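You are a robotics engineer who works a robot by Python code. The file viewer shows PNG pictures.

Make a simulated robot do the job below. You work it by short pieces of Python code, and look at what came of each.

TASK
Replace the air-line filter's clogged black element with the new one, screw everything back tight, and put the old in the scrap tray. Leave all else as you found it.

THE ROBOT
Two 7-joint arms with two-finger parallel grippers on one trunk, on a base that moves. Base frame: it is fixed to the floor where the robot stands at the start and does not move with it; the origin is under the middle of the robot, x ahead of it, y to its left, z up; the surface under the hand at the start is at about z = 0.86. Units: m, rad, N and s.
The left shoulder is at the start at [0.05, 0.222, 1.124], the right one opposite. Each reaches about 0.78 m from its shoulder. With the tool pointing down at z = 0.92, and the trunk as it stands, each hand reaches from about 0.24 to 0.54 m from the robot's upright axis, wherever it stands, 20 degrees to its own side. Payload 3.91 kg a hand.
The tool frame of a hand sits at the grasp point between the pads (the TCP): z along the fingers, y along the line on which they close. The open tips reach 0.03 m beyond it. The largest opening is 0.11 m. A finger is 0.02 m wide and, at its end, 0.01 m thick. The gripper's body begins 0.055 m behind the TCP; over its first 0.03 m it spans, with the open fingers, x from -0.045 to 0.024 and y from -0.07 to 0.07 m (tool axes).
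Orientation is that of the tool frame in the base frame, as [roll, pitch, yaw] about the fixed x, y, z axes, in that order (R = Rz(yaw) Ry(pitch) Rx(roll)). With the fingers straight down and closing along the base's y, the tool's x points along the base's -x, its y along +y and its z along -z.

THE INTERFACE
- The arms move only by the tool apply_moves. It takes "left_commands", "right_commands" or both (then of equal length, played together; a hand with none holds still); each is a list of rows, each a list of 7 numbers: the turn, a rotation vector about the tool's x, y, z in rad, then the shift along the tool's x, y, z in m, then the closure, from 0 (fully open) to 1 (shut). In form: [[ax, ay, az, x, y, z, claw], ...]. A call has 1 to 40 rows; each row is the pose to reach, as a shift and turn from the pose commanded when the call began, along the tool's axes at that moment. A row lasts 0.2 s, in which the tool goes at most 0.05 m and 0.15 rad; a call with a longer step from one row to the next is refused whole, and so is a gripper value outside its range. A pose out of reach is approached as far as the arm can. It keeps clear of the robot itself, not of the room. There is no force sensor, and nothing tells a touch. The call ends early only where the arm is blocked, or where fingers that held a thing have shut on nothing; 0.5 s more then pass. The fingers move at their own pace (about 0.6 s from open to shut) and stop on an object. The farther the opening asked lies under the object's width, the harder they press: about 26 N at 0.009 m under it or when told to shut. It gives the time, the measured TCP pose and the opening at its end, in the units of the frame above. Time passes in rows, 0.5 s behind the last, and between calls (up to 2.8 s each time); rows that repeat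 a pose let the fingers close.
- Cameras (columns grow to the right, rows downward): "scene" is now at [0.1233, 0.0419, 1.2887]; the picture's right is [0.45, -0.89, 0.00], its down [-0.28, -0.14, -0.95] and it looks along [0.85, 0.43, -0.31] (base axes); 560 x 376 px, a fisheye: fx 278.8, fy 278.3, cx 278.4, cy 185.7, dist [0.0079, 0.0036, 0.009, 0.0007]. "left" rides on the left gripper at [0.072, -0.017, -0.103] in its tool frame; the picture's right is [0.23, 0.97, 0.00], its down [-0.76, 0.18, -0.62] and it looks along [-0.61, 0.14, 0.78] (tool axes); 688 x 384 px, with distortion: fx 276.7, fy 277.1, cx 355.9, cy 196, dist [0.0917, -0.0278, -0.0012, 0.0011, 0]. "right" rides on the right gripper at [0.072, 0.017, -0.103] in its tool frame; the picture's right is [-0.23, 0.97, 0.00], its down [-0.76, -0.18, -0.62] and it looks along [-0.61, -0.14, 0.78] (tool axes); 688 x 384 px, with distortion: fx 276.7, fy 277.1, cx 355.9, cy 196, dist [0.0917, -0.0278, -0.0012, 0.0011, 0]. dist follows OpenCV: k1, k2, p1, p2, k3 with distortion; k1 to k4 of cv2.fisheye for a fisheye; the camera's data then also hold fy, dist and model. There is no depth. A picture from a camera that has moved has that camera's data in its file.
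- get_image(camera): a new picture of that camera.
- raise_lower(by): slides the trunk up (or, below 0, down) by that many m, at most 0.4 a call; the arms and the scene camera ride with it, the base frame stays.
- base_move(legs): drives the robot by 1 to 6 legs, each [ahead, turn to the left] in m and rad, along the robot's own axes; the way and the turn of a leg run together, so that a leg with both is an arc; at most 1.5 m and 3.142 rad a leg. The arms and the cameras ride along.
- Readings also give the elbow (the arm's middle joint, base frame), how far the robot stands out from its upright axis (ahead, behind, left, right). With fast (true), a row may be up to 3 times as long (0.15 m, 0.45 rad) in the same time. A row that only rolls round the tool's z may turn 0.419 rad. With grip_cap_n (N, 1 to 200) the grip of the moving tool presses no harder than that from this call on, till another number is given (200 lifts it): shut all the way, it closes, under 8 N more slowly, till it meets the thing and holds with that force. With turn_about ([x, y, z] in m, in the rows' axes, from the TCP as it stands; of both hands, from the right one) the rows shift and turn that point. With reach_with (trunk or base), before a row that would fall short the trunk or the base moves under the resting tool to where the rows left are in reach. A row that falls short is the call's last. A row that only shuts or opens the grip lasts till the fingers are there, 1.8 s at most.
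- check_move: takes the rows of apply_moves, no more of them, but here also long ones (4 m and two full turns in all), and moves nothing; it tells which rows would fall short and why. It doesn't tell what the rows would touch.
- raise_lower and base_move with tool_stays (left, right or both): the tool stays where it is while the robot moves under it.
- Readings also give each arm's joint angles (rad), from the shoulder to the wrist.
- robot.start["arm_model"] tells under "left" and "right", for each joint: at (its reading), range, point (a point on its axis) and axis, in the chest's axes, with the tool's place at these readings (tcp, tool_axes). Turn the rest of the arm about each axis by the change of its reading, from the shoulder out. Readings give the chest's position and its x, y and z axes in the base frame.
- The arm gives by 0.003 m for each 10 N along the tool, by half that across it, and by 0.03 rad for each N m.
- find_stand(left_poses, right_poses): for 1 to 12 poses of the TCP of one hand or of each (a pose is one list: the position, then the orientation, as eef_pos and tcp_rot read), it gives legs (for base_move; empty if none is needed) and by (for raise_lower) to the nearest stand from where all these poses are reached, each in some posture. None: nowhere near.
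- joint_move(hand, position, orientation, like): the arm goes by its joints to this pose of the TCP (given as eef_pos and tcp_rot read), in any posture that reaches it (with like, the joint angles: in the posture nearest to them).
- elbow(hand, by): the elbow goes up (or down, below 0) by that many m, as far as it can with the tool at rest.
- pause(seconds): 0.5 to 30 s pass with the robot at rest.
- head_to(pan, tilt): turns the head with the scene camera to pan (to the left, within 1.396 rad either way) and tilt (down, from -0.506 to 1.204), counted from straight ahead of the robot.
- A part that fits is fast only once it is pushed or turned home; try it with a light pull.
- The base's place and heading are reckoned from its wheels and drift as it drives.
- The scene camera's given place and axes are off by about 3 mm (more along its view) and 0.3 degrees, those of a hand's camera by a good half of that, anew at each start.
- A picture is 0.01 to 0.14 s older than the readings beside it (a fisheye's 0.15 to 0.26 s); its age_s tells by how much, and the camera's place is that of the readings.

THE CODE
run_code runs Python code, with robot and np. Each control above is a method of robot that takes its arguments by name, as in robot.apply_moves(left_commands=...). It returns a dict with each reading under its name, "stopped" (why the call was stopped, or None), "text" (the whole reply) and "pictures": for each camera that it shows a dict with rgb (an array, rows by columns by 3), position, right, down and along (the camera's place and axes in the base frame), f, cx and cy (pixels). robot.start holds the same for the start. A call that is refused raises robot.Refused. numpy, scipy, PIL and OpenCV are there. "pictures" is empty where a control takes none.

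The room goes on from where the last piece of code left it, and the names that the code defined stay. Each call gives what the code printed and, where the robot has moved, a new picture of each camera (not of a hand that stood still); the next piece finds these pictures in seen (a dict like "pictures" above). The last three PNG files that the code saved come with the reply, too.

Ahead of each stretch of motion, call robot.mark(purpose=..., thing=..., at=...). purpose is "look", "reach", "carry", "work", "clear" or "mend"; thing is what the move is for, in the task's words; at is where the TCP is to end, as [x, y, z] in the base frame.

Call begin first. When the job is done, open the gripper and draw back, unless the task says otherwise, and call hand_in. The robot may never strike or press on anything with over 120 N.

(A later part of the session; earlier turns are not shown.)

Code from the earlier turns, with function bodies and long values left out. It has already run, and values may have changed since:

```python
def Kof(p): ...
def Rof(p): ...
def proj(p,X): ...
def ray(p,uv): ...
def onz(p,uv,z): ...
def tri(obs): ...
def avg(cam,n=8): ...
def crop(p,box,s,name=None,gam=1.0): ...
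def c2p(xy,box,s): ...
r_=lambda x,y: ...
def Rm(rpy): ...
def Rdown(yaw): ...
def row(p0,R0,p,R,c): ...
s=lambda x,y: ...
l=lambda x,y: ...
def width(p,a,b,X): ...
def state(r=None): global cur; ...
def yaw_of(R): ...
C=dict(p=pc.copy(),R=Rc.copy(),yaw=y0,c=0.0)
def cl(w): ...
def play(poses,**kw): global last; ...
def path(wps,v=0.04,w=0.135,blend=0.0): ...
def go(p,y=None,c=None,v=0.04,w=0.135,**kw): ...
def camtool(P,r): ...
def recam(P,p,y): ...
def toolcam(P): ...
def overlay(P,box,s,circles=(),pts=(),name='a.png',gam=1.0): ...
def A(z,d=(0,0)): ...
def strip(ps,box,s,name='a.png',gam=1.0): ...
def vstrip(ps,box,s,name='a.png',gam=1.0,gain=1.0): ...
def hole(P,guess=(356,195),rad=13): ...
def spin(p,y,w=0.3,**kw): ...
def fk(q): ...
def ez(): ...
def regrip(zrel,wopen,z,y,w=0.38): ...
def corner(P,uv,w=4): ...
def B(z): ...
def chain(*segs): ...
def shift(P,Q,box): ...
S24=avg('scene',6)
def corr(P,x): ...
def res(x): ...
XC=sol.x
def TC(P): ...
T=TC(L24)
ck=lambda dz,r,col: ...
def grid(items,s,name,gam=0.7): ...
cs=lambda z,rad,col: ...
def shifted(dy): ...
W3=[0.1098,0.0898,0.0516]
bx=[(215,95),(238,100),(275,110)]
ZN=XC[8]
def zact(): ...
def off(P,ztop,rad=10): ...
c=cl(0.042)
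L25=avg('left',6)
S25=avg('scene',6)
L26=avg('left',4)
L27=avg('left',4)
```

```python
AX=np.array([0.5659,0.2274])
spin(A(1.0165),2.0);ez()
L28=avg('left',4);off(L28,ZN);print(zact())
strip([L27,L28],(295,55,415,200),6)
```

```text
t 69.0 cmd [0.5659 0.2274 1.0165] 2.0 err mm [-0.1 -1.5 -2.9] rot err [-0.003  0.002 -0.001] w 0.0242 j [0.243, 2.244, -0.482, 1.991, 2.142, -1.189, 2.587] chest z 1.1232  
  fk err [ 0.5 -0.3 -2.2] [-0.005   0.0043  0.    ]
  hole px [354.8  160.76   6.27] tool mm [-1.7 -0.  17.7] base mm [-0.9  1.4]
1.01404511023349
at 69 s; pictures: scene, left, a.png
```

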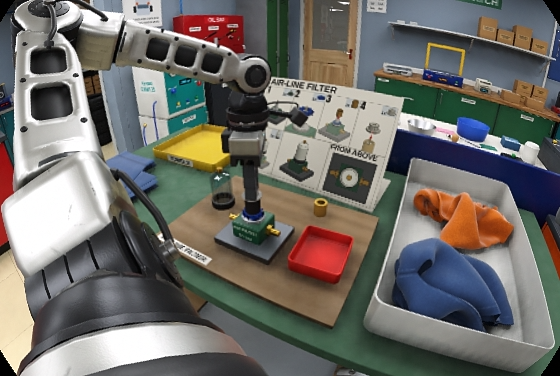

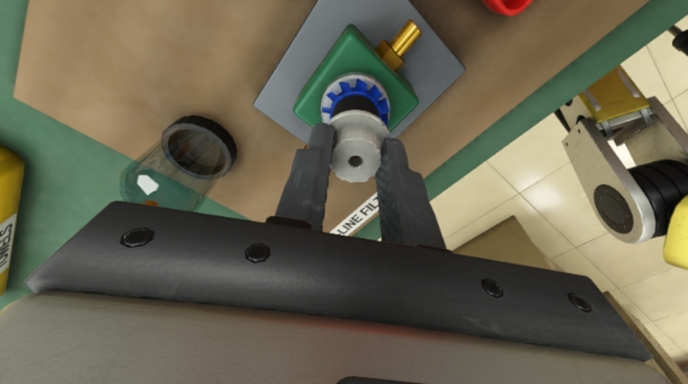

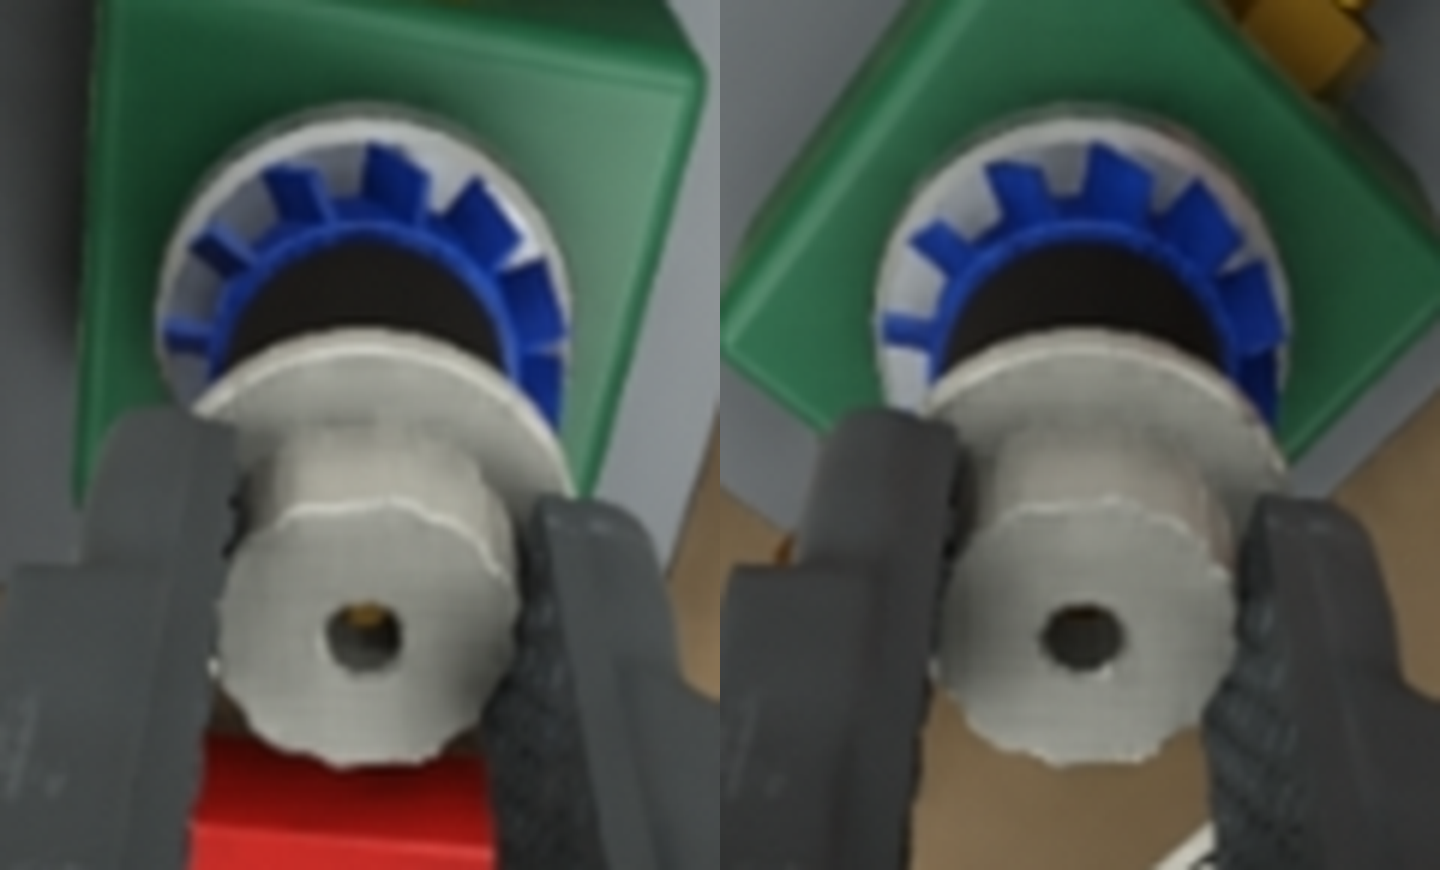

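```python
regrip(1.014,0.038,1.0132,-3.55);ez()
L29=avg('left',4);off(L29,ZN+0.001);z1=zact();print(z1)
spin(A(z1+0.004),2.0,w=0.33);ez()
L30=avg('left',4);S30=avg('scene',6);off(L30,ZN+0.002);print(zact())
strip([L29,L30],(295,55,415,200),6)
strip([S24,S30],(232,170,276,235),10,'b.png')
```

```text
t 73.6 cmd [0.5659 0.2274 1.0132] -3.55 err mm [-1.2  0.4 -0.2] rot err [-0.    -0.002 -0.005] w 0.0248 j [0.789, 1.847, -0.66, 1.995, 1.805, -1.625, -2.775] chest z 1.1233  
  fk err [0.6 0.9 1.4] [ 0.003  -0.0016 -0.0014]
  hole px [355.37 158.81   6.36] tool mm [ 0.1 -0.2 16.8] base mm [-0.  -0.2]
1.014063093906856
t 77.6 cmd [0.5659 0.2274 1.0181] 2.0 err mm [ 0.  -0.2 -3.5] rot err [ 0.001 -0.001 -0.   ] w 0.0248 j [0.255, 2.241, -0.48, 1.998, 2.126, -1.197, 2.601] chest z 1.1244  
  fk err [ 0.1  0.1 -2.1] [ 0.003  -0.0035  0.0007]
  hole px [355.19 158.9    6.21] tool mm [-0.3 -0.2 17.2] base mm [-0.2  0.2]
1.015484178417445
at 78 s; pictures: scene, a.png, b.png
```

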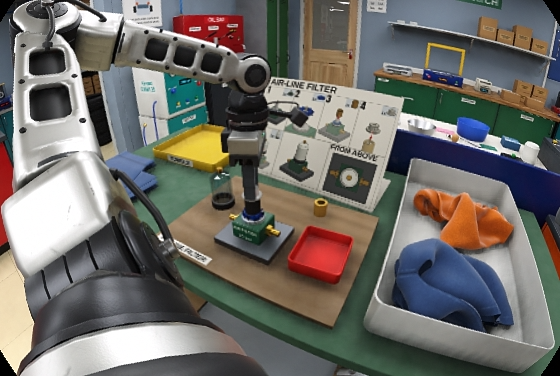

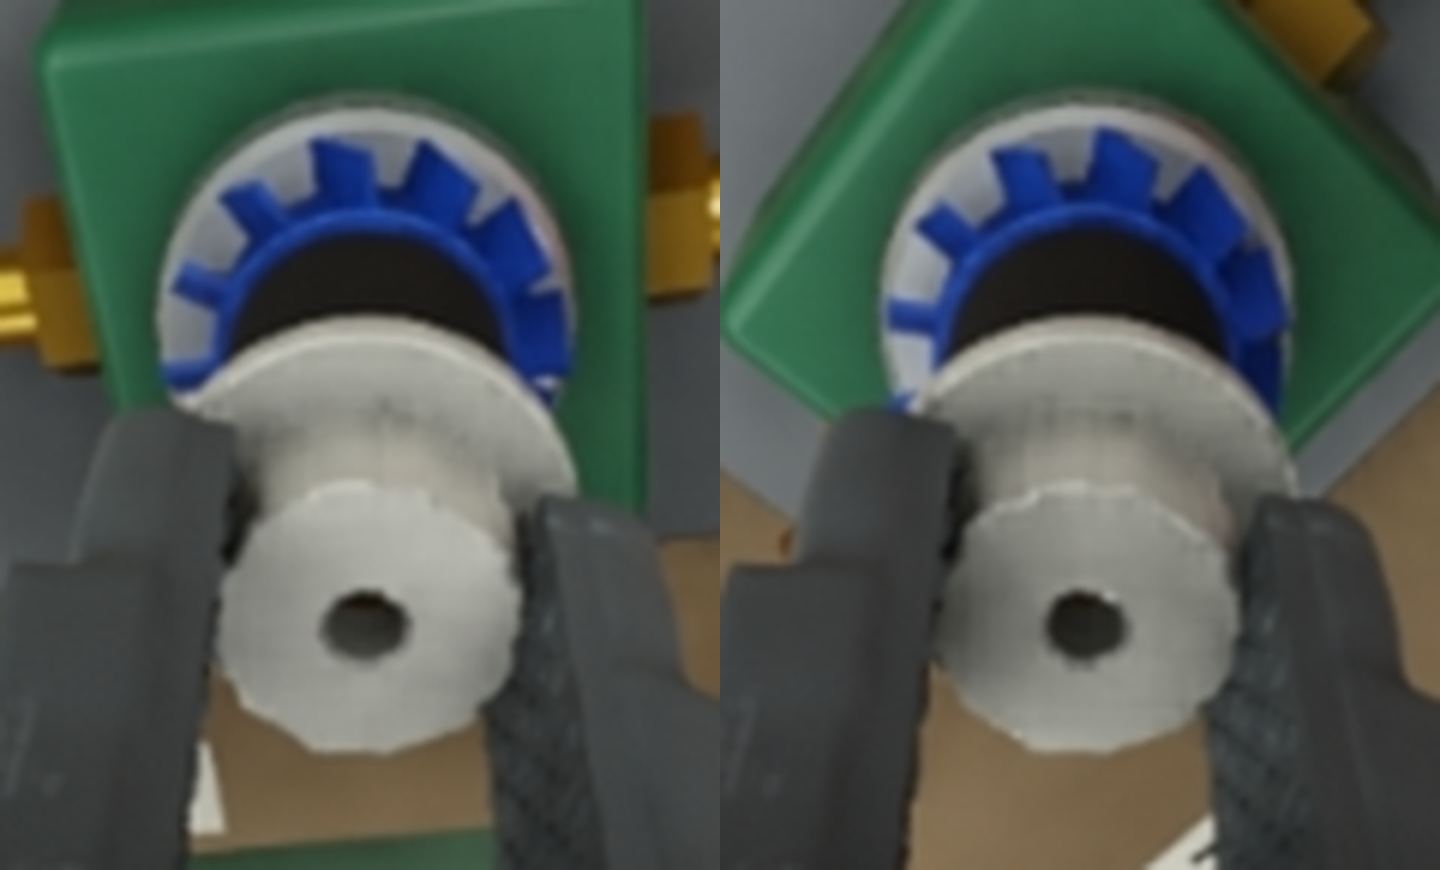

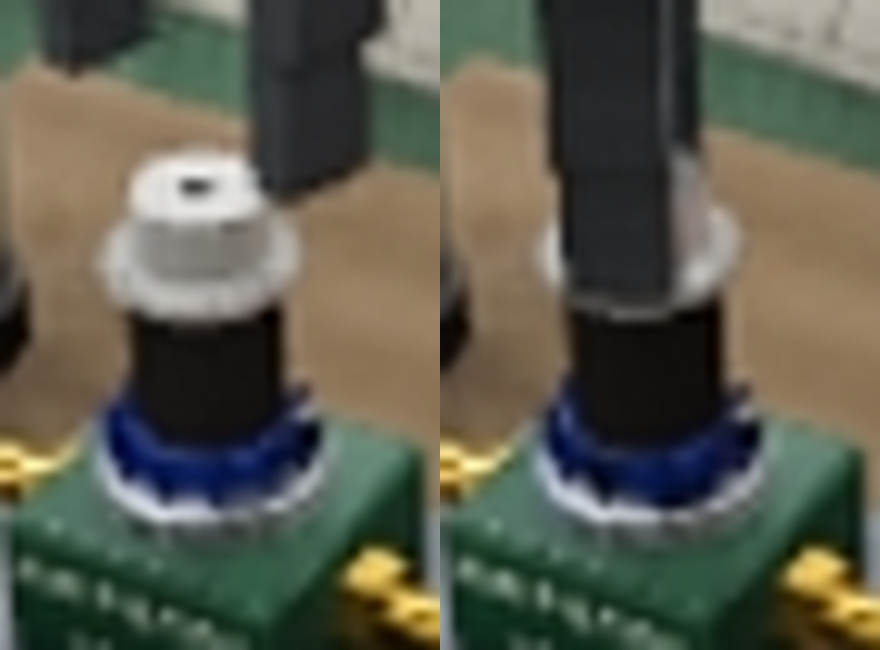

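```python
regrip(1.0152,0.038,1.0140,-3.55);ez()
L31=avg('left',4);off(L31,ZN+0.002);z1=zact();print(z1)
spin(A(z1+0.004),2.0,w=0.33);ez()
L32=avg('left',4);S32=avg('scene',6);off(L32,ZN+0.003);print(zact())
strip([L31,L32],(295,55,415,200),6)
strip([S24,S30,S32],(232,170,276,235),10,'b.png')
```

```text
t 82.2 cmd [0.5659 0.2274 1.014 ] -3.55 err mm [ 0.1 -0.7 -0.5] rot err [0.004 0.001 0.004] w 0.0248 j [0.792, 1.838, -0.66, 1.993, 1.801, -1.634, -2.766] chest z 1.1232  
  fk err [ 0.8  0.1 -0. ] [0.0048 0.0024 0.0034]
  hole px [355.38 159.89   6.32] tool mm [ 0.2 -0.2 15.5] base mm [ 0.1 -0.2]
1.013805074211256
t 86.2 cmd [0.5659 0.2274 1.0178] 2.0 err mm [-0.3  0.8 -2.7] rot err [ 0.002 -0.002  0.005] w 0.0246 j [0.262, 2.229, -0.475, 1.995, 2.117, -1.211, 2.611] chest z 1.1246  
  fk err [ 0.6 -0.2 -1.3] [ 0.0028 -0.0025  0.0038]
  hole px [355.27 159.84   6.26] tool mm [-0.5 -0.1 16.7] base mm [-0.4  0.4]
1.0160255102253324
at 86 s; pictures: scene, a.png, b.png
```

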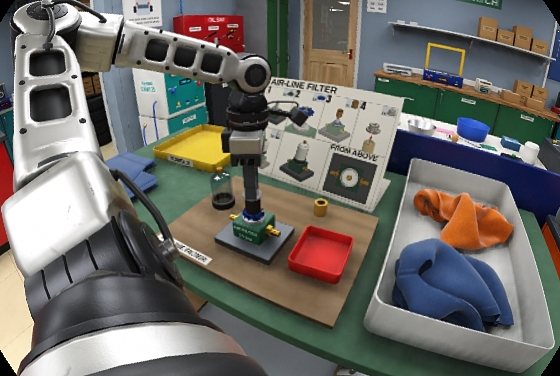

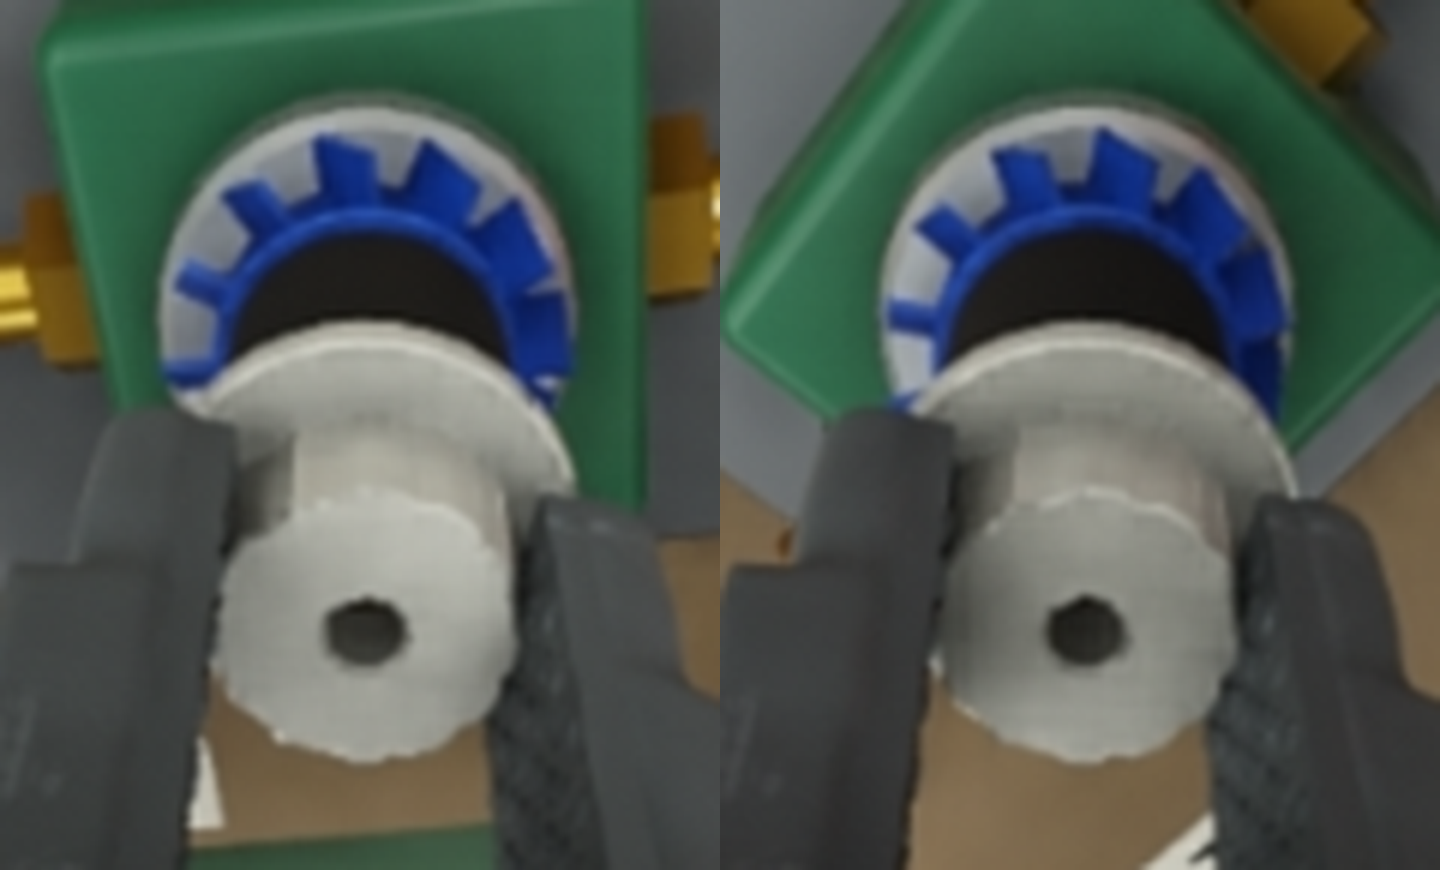

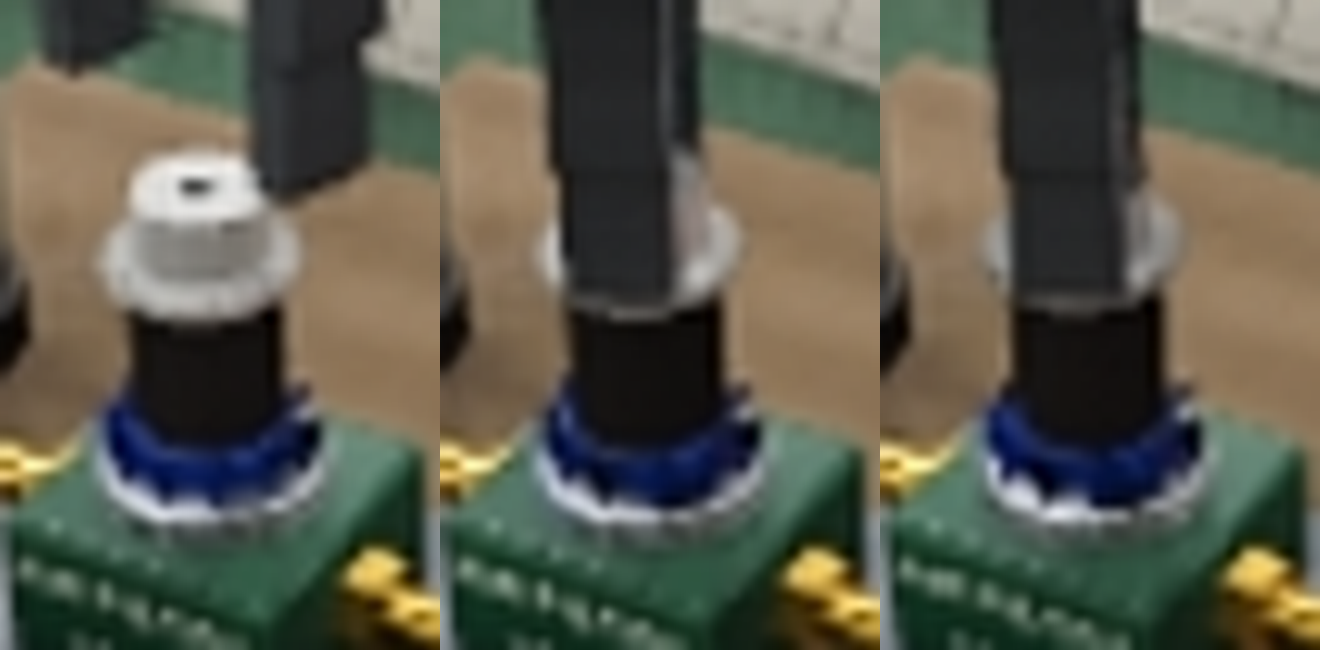

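```python
regrip(1.0153,0.038,1.0150,-3.55);ez()
L33=avg('left',4);off(L33,ZN+0.0027);z1=zact();print(z1)
spin(A(1.0192),-0.7,w=0.33);ez()
L34=avg('left',4);S34=avg('scene',6);off(L34,ZN+0.003);print(zact())
strip([L33,L34],(295,55,415,200),6)
strip([S24,S32,S34],(232,170,276,235),10,'b.png')
```

```text
t 90.9 cmd [0.5659 0.2274 1.015 ] -3.55 err mm [-0.2  0.7  0.3] rot err [ 0.001  0.004 -0.004] w 0.0245 j [0.799, 1.838, -0.663, 1.99, 1.806, -1.635, -2.777] chest z 1.1255  
  fk err [0.9 0.  0. ] [-0.0012  0.003  -0.0045]
  hole px [355.35 159.81   6.28] tool mm [-0.1 -0.1 16.1] base mm [-0.2 -0.1]
1.015118497870084
t 93.3 cmd [0.5659 0.2274 1.0192] -0.7 err mm [ 1.5 -0.8 -0.1] rot err [ 0.005 -0.003  0.005] w 0.0245 j [0.581, 1.934, -0.522, 1.993, 1.876, -1.532, 0.061] chest z 1.1256  
  fk err [ 0.6 -0.7 -0.8] [ 0.0075 -0.0013  0.0071]
  hole px [355.66 159.71   6.06] tool mm [-1.9  0.5 19.3] base mm [ 2.  -0.7]
1.0186017439195456
at 93 s; pictures: scene, left, a.png, b.png
```

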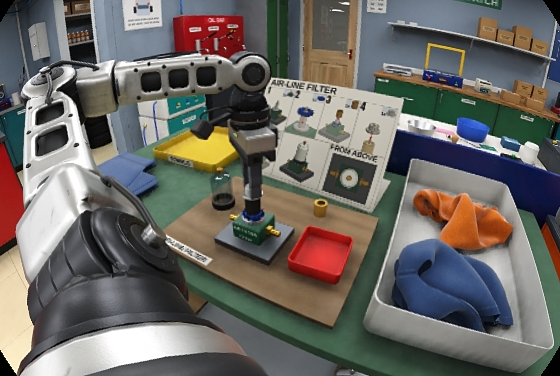

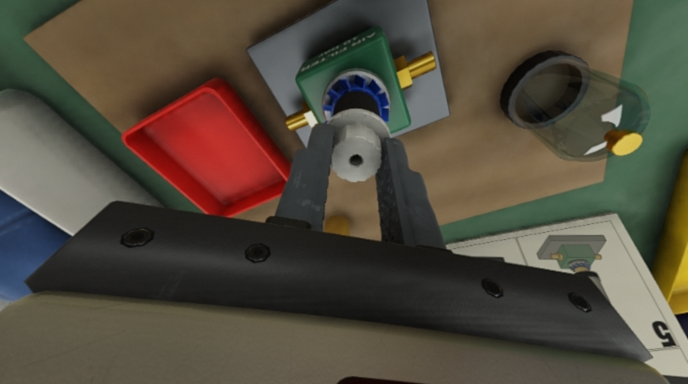

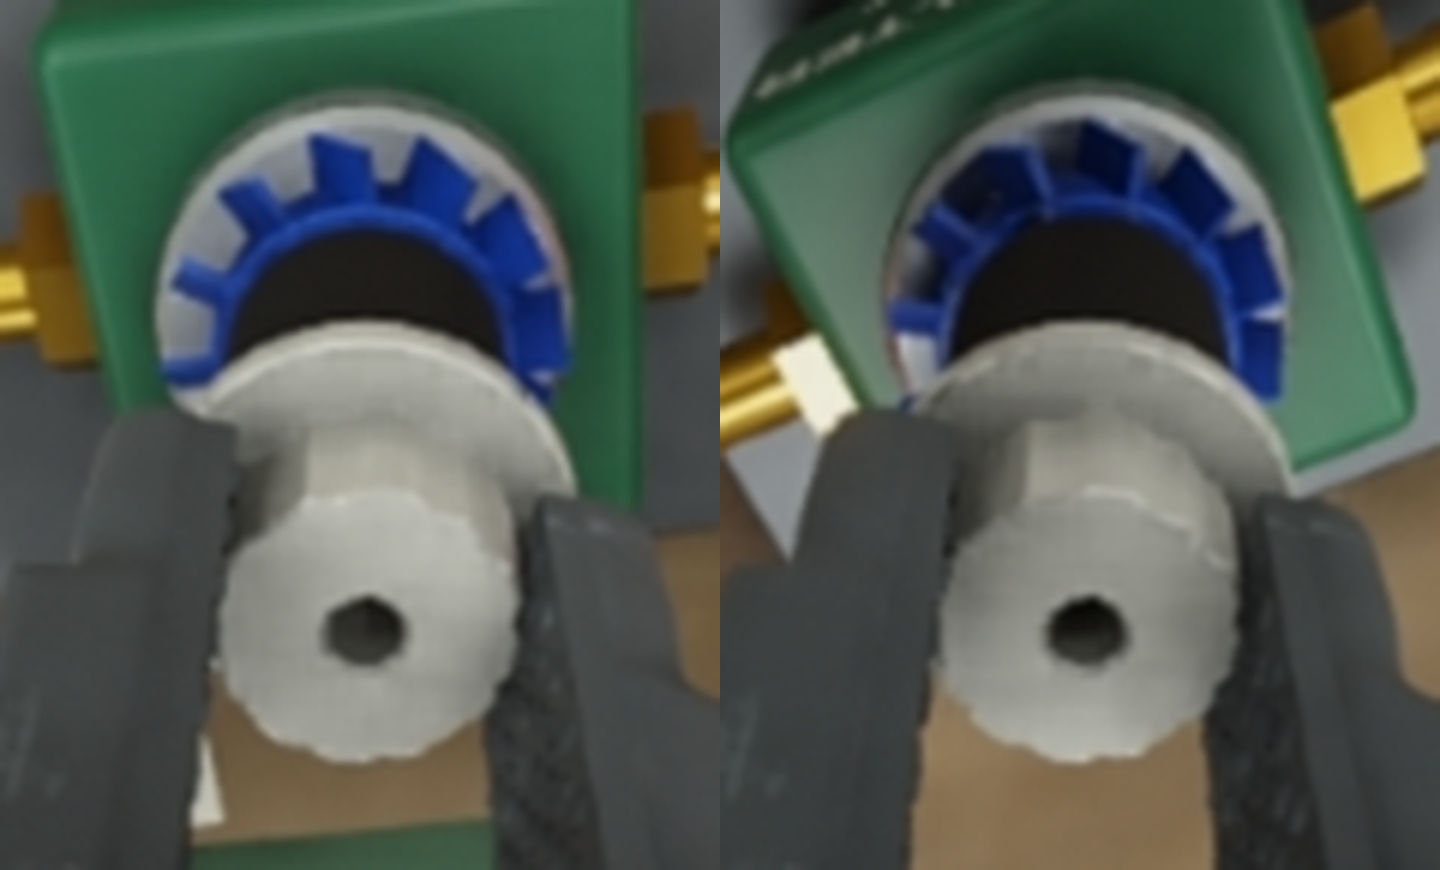

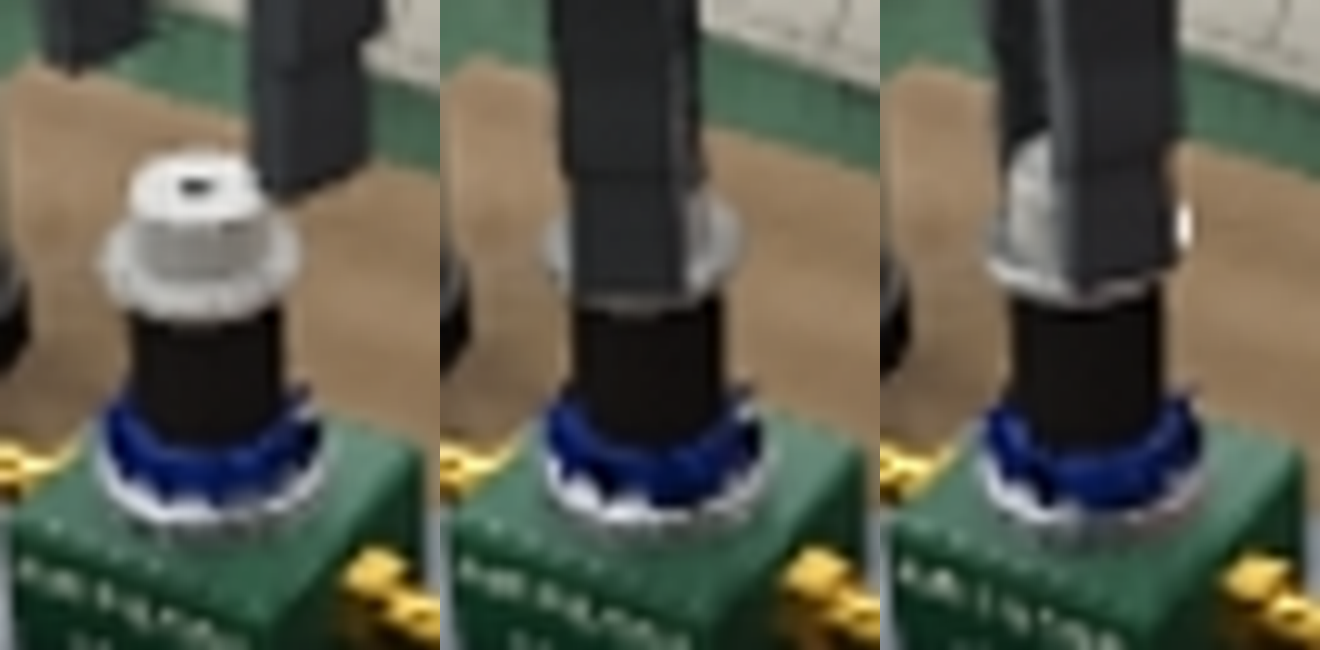

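```python
NP=np.array([0.535,0.35])
def N(z): return np.array([NP[0],NP[1],z])
robot.mark(purpose='carry',thing='element retaining nut',at=list(N(0.905)))
y=-0.7
play([(A(1.0215),y,1),(A(1.024),y,1)]);ez()
if zact()>1.0215:
    play([(A(z),y,1) for z in (1.028,1.034,1.043,1.052)]);ez()
L35=avg('left',4);S35=avg('scene',8);print(hole(L35,(355,160),10));Z35=zact()
strip([L34,L35],(295,35,415,200),6)
strip([S24,S35],(232,160,276,235),12,'b.png')
```

```text
t 94.0 cmd [0.5659 0.2274 1.024 ] -0.7 err mm [ 0.1 -0.7  0.6] rot err [ 0.001 -0.001  0.002] w 0.0245 j [0.588, 1.937, -0.513, 1.984, 1.888, -1.546, 0.049] chest z 1.1255  
  fk err [ 0.8  0.3 -0. ] [ 0.0025 -0.0006  0.0031]
t 95.3 cmd [0.5659 0.2274 1.052 ] -0.7 err mm [-2.1  0.1  0.5] rot err [ 0.002 -0.     0.002] w 0.0245 j [0.579, 1.937, -0.417, 1.955, 1.923, -1.63, 0.049] chest z 1.1255  
  fk err [-0.1 -0.5 -0.9] [ 0.0026 -0.001   0.0014]
[355.5816 159.6967   6.1315]
at 95 s; pictures: scene, left, a.png, b.png
```

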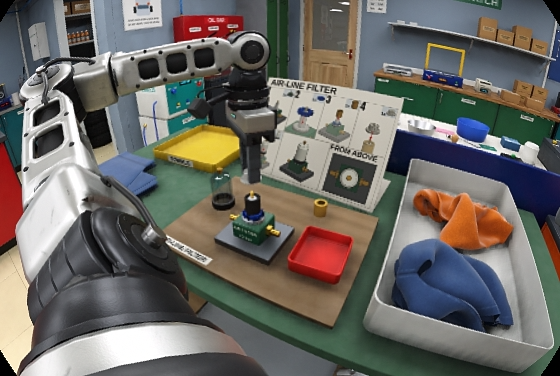

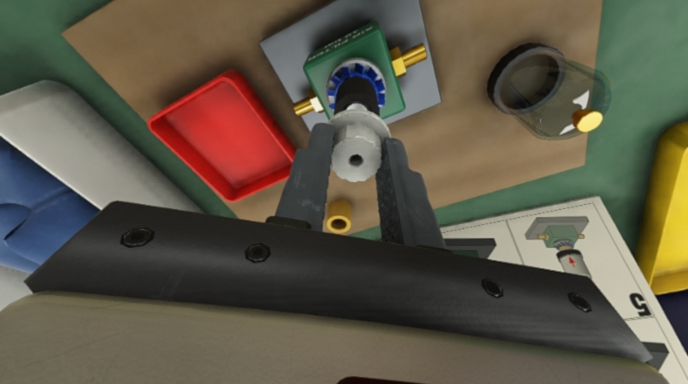

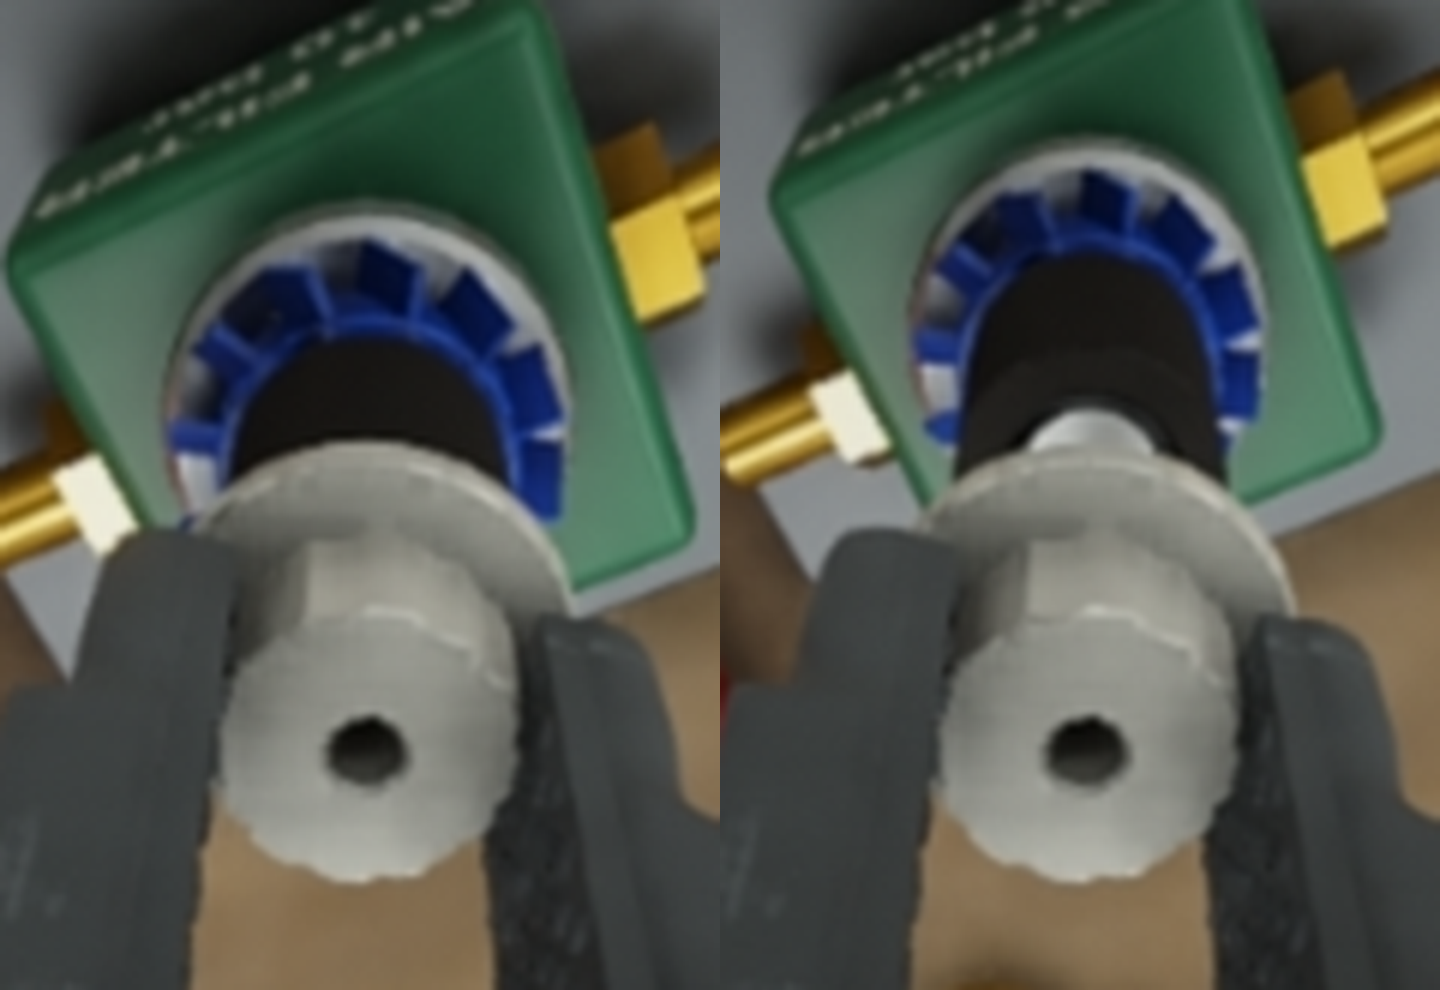

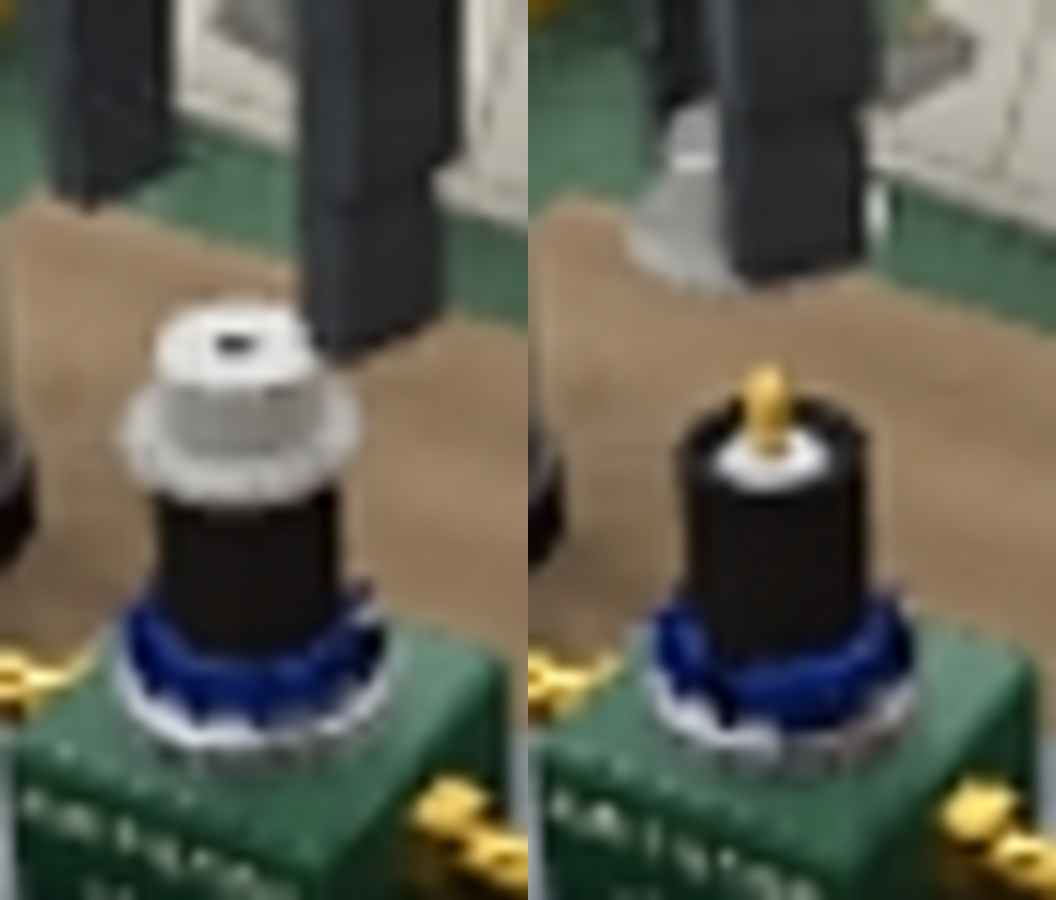

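```python
NP=np.array([0.528,0.355])
mid=np.r_[AX+0.6*(NP-AX),1.05]
play(path([(mid,-0.4,1),(N(1.0),-0.15,1),(N(0.915),0.0,1)],v=0.03,blend=1.0)+[(N(0.909),0,1),(N(0.906),0,1),(N(0.9032),0,1)]);ez()
L36=avg('left',4);S36=avg('scene',6);print(hole(L36,(355,160),10))
crop(S36,(160,150,300,270),7,'a.png')
```

```text
t 97.9 cmd [0.528  0.355  0.9032] 0 err mm [-0.4 -0.3  3.2] rot err [0.003 0.    0.002] w 0.0245 j [0.777, 2.14, -1.276, 1.946, 1.826, -1.063, 0.337] chest z 1.125  
  fk err [0.9 0.5 2.7] [ 0.0008 -0.0007  0.0033]
[355.4513 159.8406   6.0418]
at 98 s; pictures: scene, left, a.png
```

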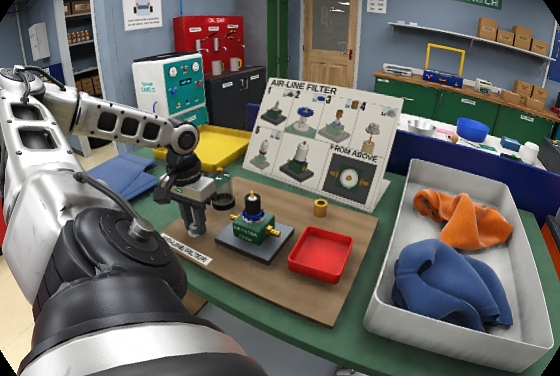

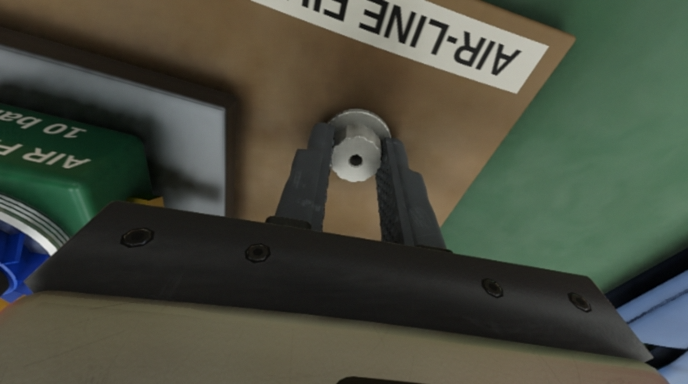

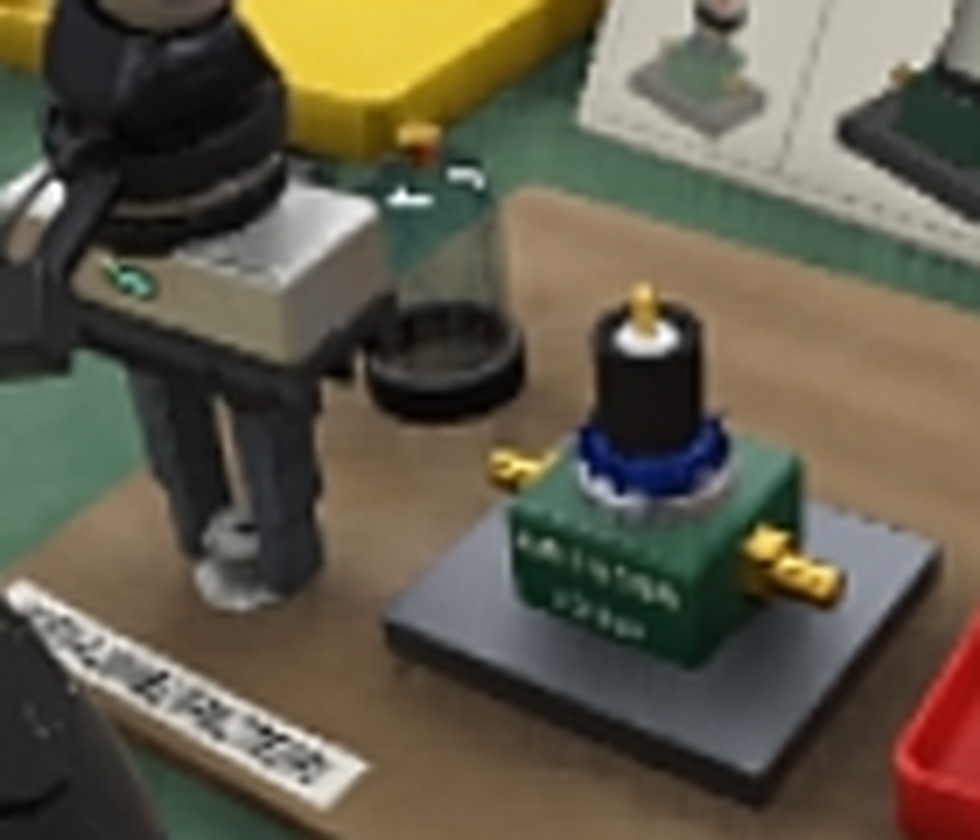

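```python
robot.mark(purpose='clear',thing='element retaining nut',at=list(N(0.96)))
c=cl(0.05)
play([(N(0.9055),0,1),(N(0.906),0,c),(N(0.925),0,c),(N(0.955),0.05,c)])
L37=avg('left',3);P37=(dict(C),zact())
robot.mark(purpose='reach',thing='clogged black element',at=list(A(0.985)))
YE=0.55
mid=np.r_[AX+0.6*(NP-AX),1.04]
play(path([(N(1.0),0.15,c),(mid,0.35,c),(A(1.035),YE,c)],v=0.035,blend=1.0)+[(A(1.02),YE,c),(A(1.012),YE,c)]);ez()
L38=avg('left',6);S38=avg('scene',6);Z38=zact()
zt=Z38-(ZN-0.016)
ck=lambda z,r,col:([0,-0.0003,z],r,col)
overlay(TC(L38),(280,50,430,200),6,[ck(zt,.015,'red'),ck(zt,.009,'red'),ck(zt-.011,.003,'green'),ck(zt+.042,.0235,'cyan')],gam=0.7)
crop(S38,(170,140,300,270),7,'b.png')
```

```text
t 99.4 cmd [0.528 0.355 0.955] 0.05 err mm [-3.5  1.7  0.1] rot err [ 0.003 -0.004 -0.002] w 0.0504 j [0.794, 2.22, -1.164, 1.958, 1.904, -1.187, 0.346] chest z 1.1252  
t 101.6 cmd [0.5659 0.2274 1.012 ] 0.55 err mm [-0.5 -1.4 -0.5] rot err [0.001 0.001 0.003] w 0.0504 j [0.405, 2.063, -0.483, 1.995, 1.974, -1.367, 1.25] chest z 1.1252  
  fk err [ 1.1 -0.9  0.3] [0.0012 0.0005 0.0027]
at 102 s; pictures: scene, left, a.png, b.png
```

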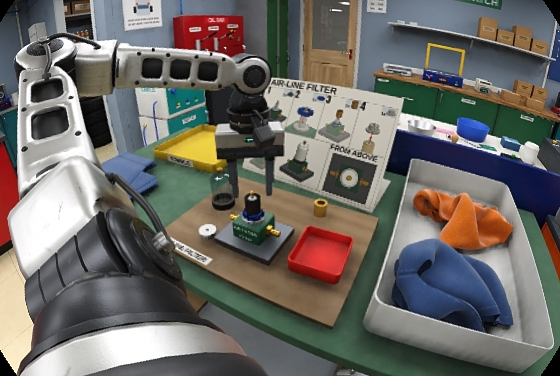

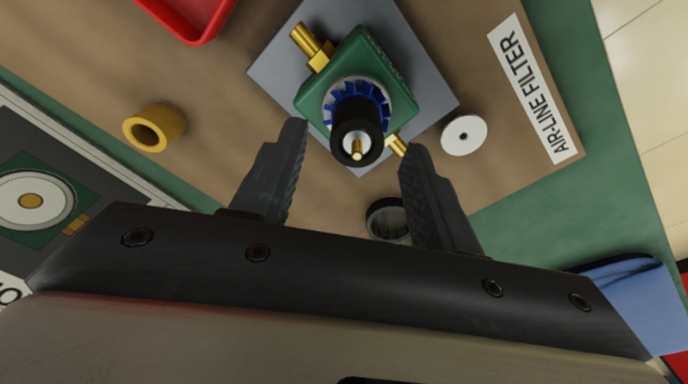

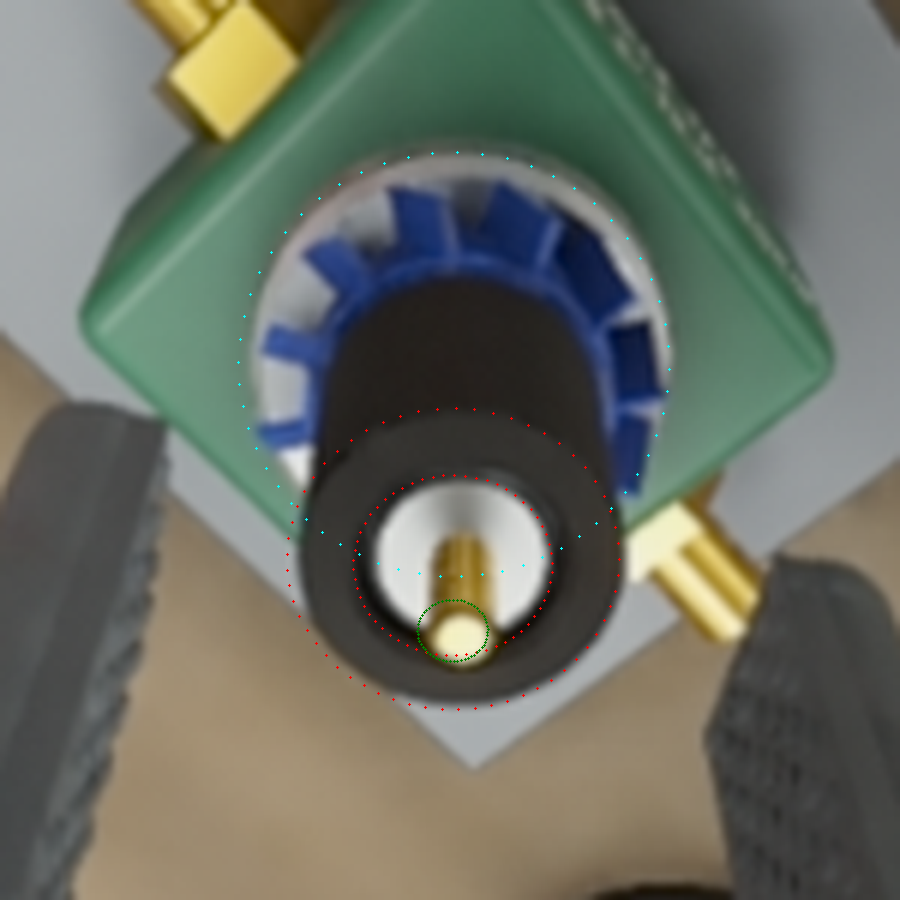

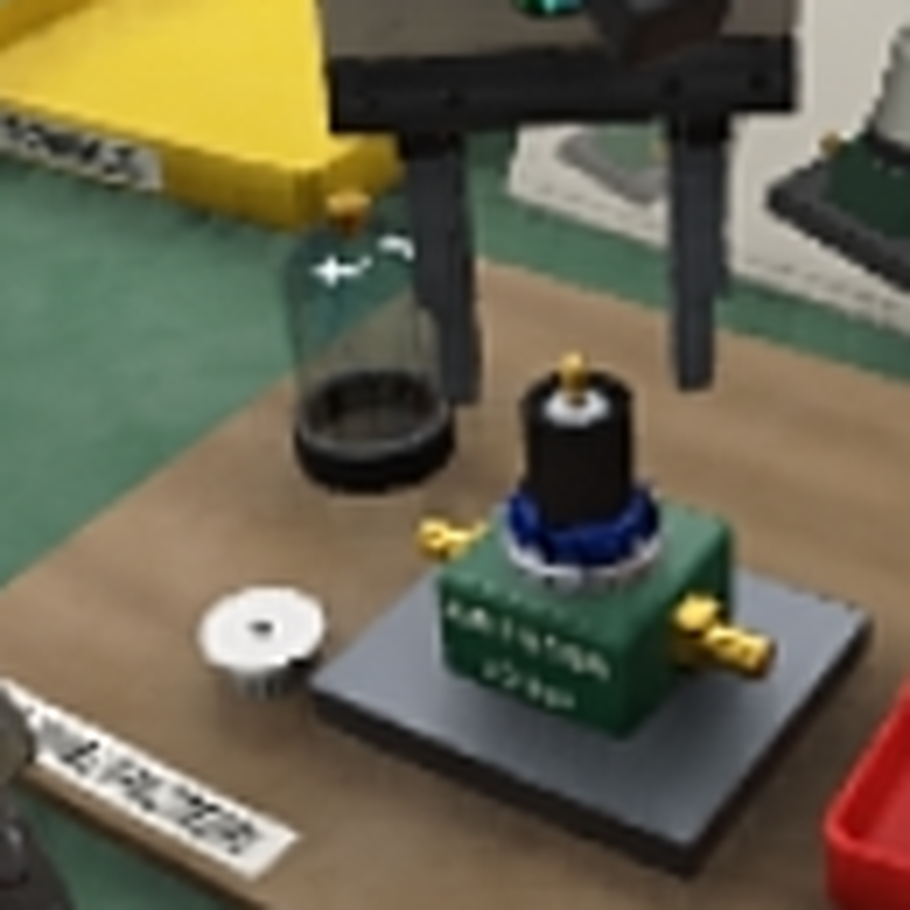

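```python
strip([L36,L37],(240,20,470,260),3)
crop(L38,(425,95,505,175),10,'b.png',gam=0.8)
strip([S36,S38],(180,210,230,255),14,'c.png',gam=0.8)
```

```text
at 102 s; pictures: a.png, b.png, c.png
```

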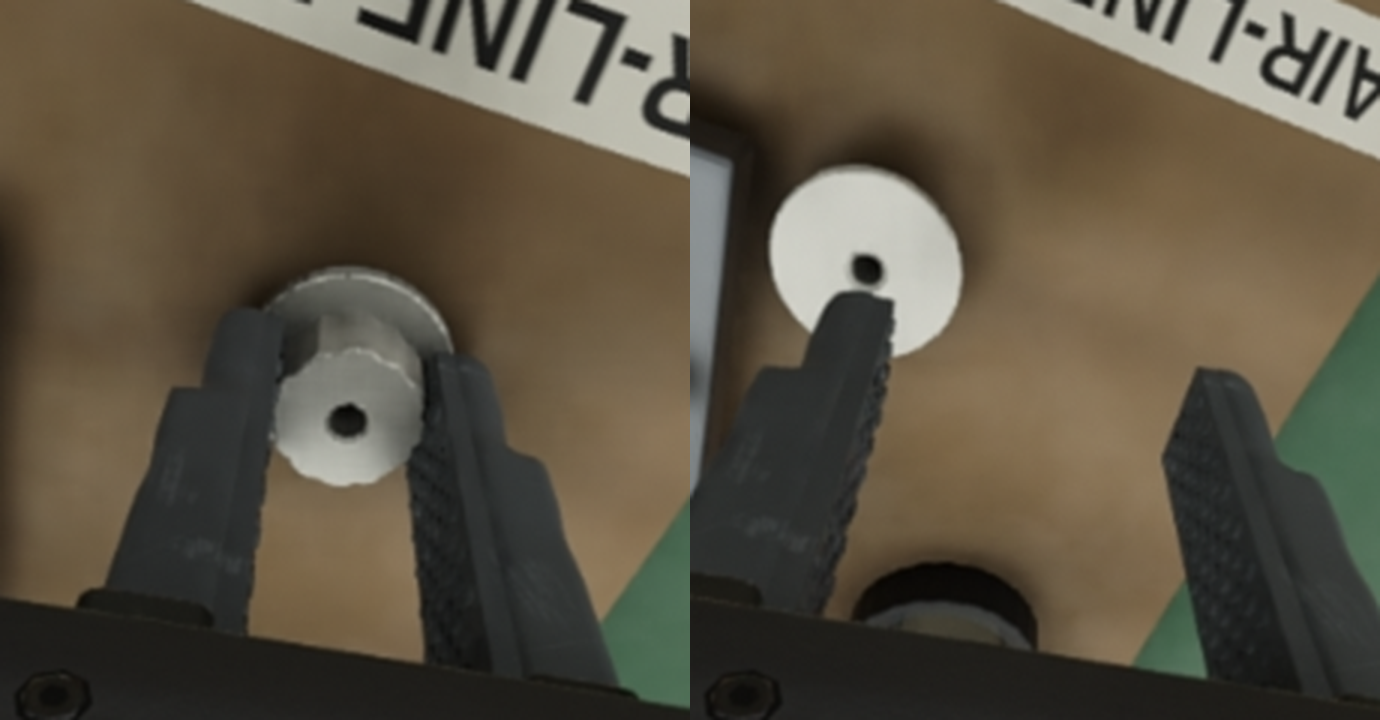

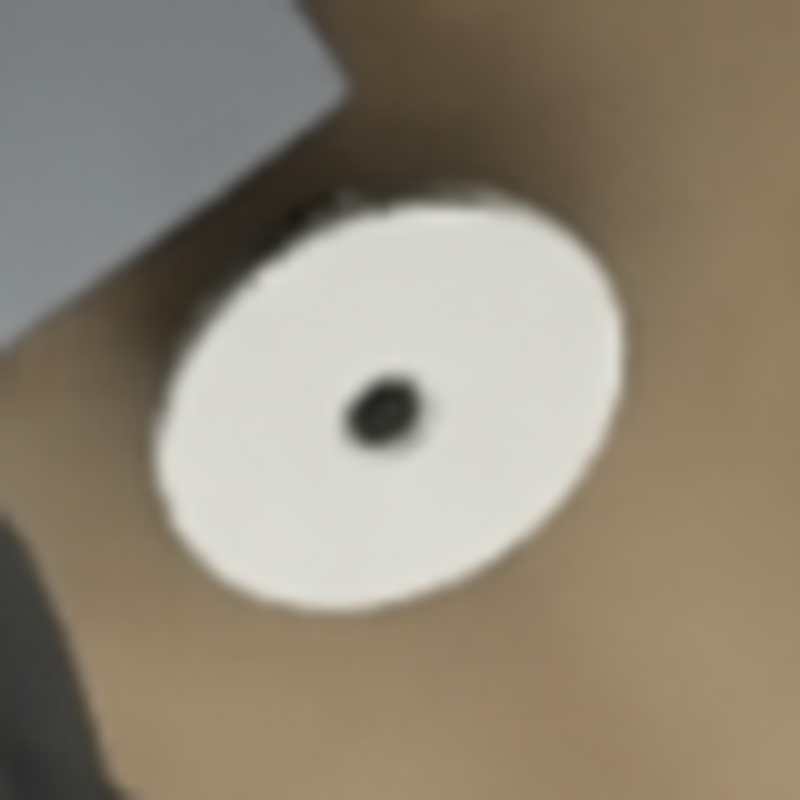

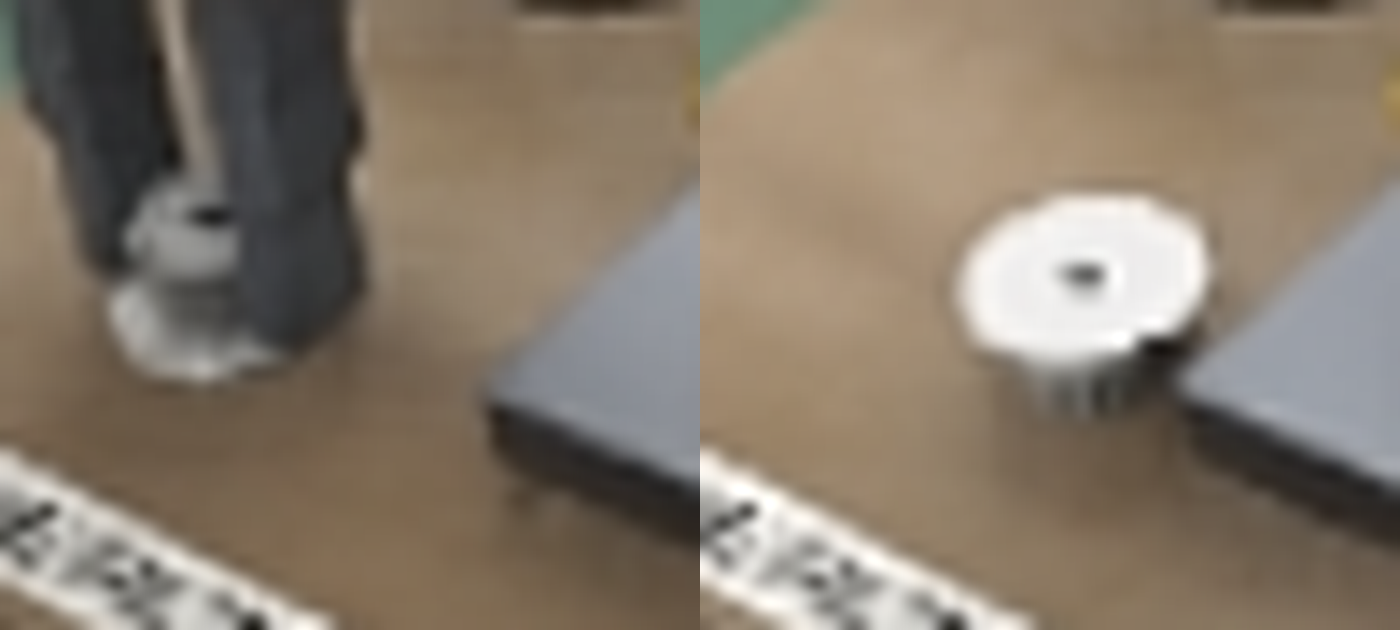

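```python
def grip(c,**kw): return play([(C['p'].copy(),C['yaw'],c)],**kw)
AX=np.array([0.5657,0.2277])
play([(A(1.002),YE,c),(A(0.991),YE,c),(A(0.986),YE,c),(A(0.986),YE,1.0)]);ez()
L39=avg('left',6);Z39=zact()
TR=np.array([0.572,0.085])
robot.mark(purpose='carry',thing='clogged black element',at=[TR[0],TR[1],0.915])
play([(A(z),YE,1.0) for z in (0.988,0.992,0.997)]);ez()
L40=avg('left',4);S40=avg('scene',6)
strip([L39,L40],(295,55,415,215),6,gam=0.7)
strip([S38,S40],(232,170,276,235),10,'b.png',gam=0.8)
```

```text
t 103.0 cmd [0.5657 0.2277 0.986 ] 0.55 err mm [1.  0.1 0.1] rot err [ 0.001 -0.001  0.001] w 0.0291 j [0.4, 2.04, -0.55, 2.018, 1.925, -1.299, 1.262] chest z 1.1252  
  fk err [ 0.4 -0.   0. ] [-0.001  -0.      0.0019]
t 103.9 cmd [0.5657 0.2277 0.997 ] 0.55 err mm [ 0.3 -0.9  0.1] rot err [-0.001 -0.002  0.001] w 0.0291 j [0.41, 2.053, -0.532, 2.012, 1.944, -1.323, 1.255] chest z 1.1252  
  fk err [ 0.4  0.6 -0.3] [ 0.0003 -0.0025  0.0027]
at 104 s; pictures: scene, left, a.png, b.png
```

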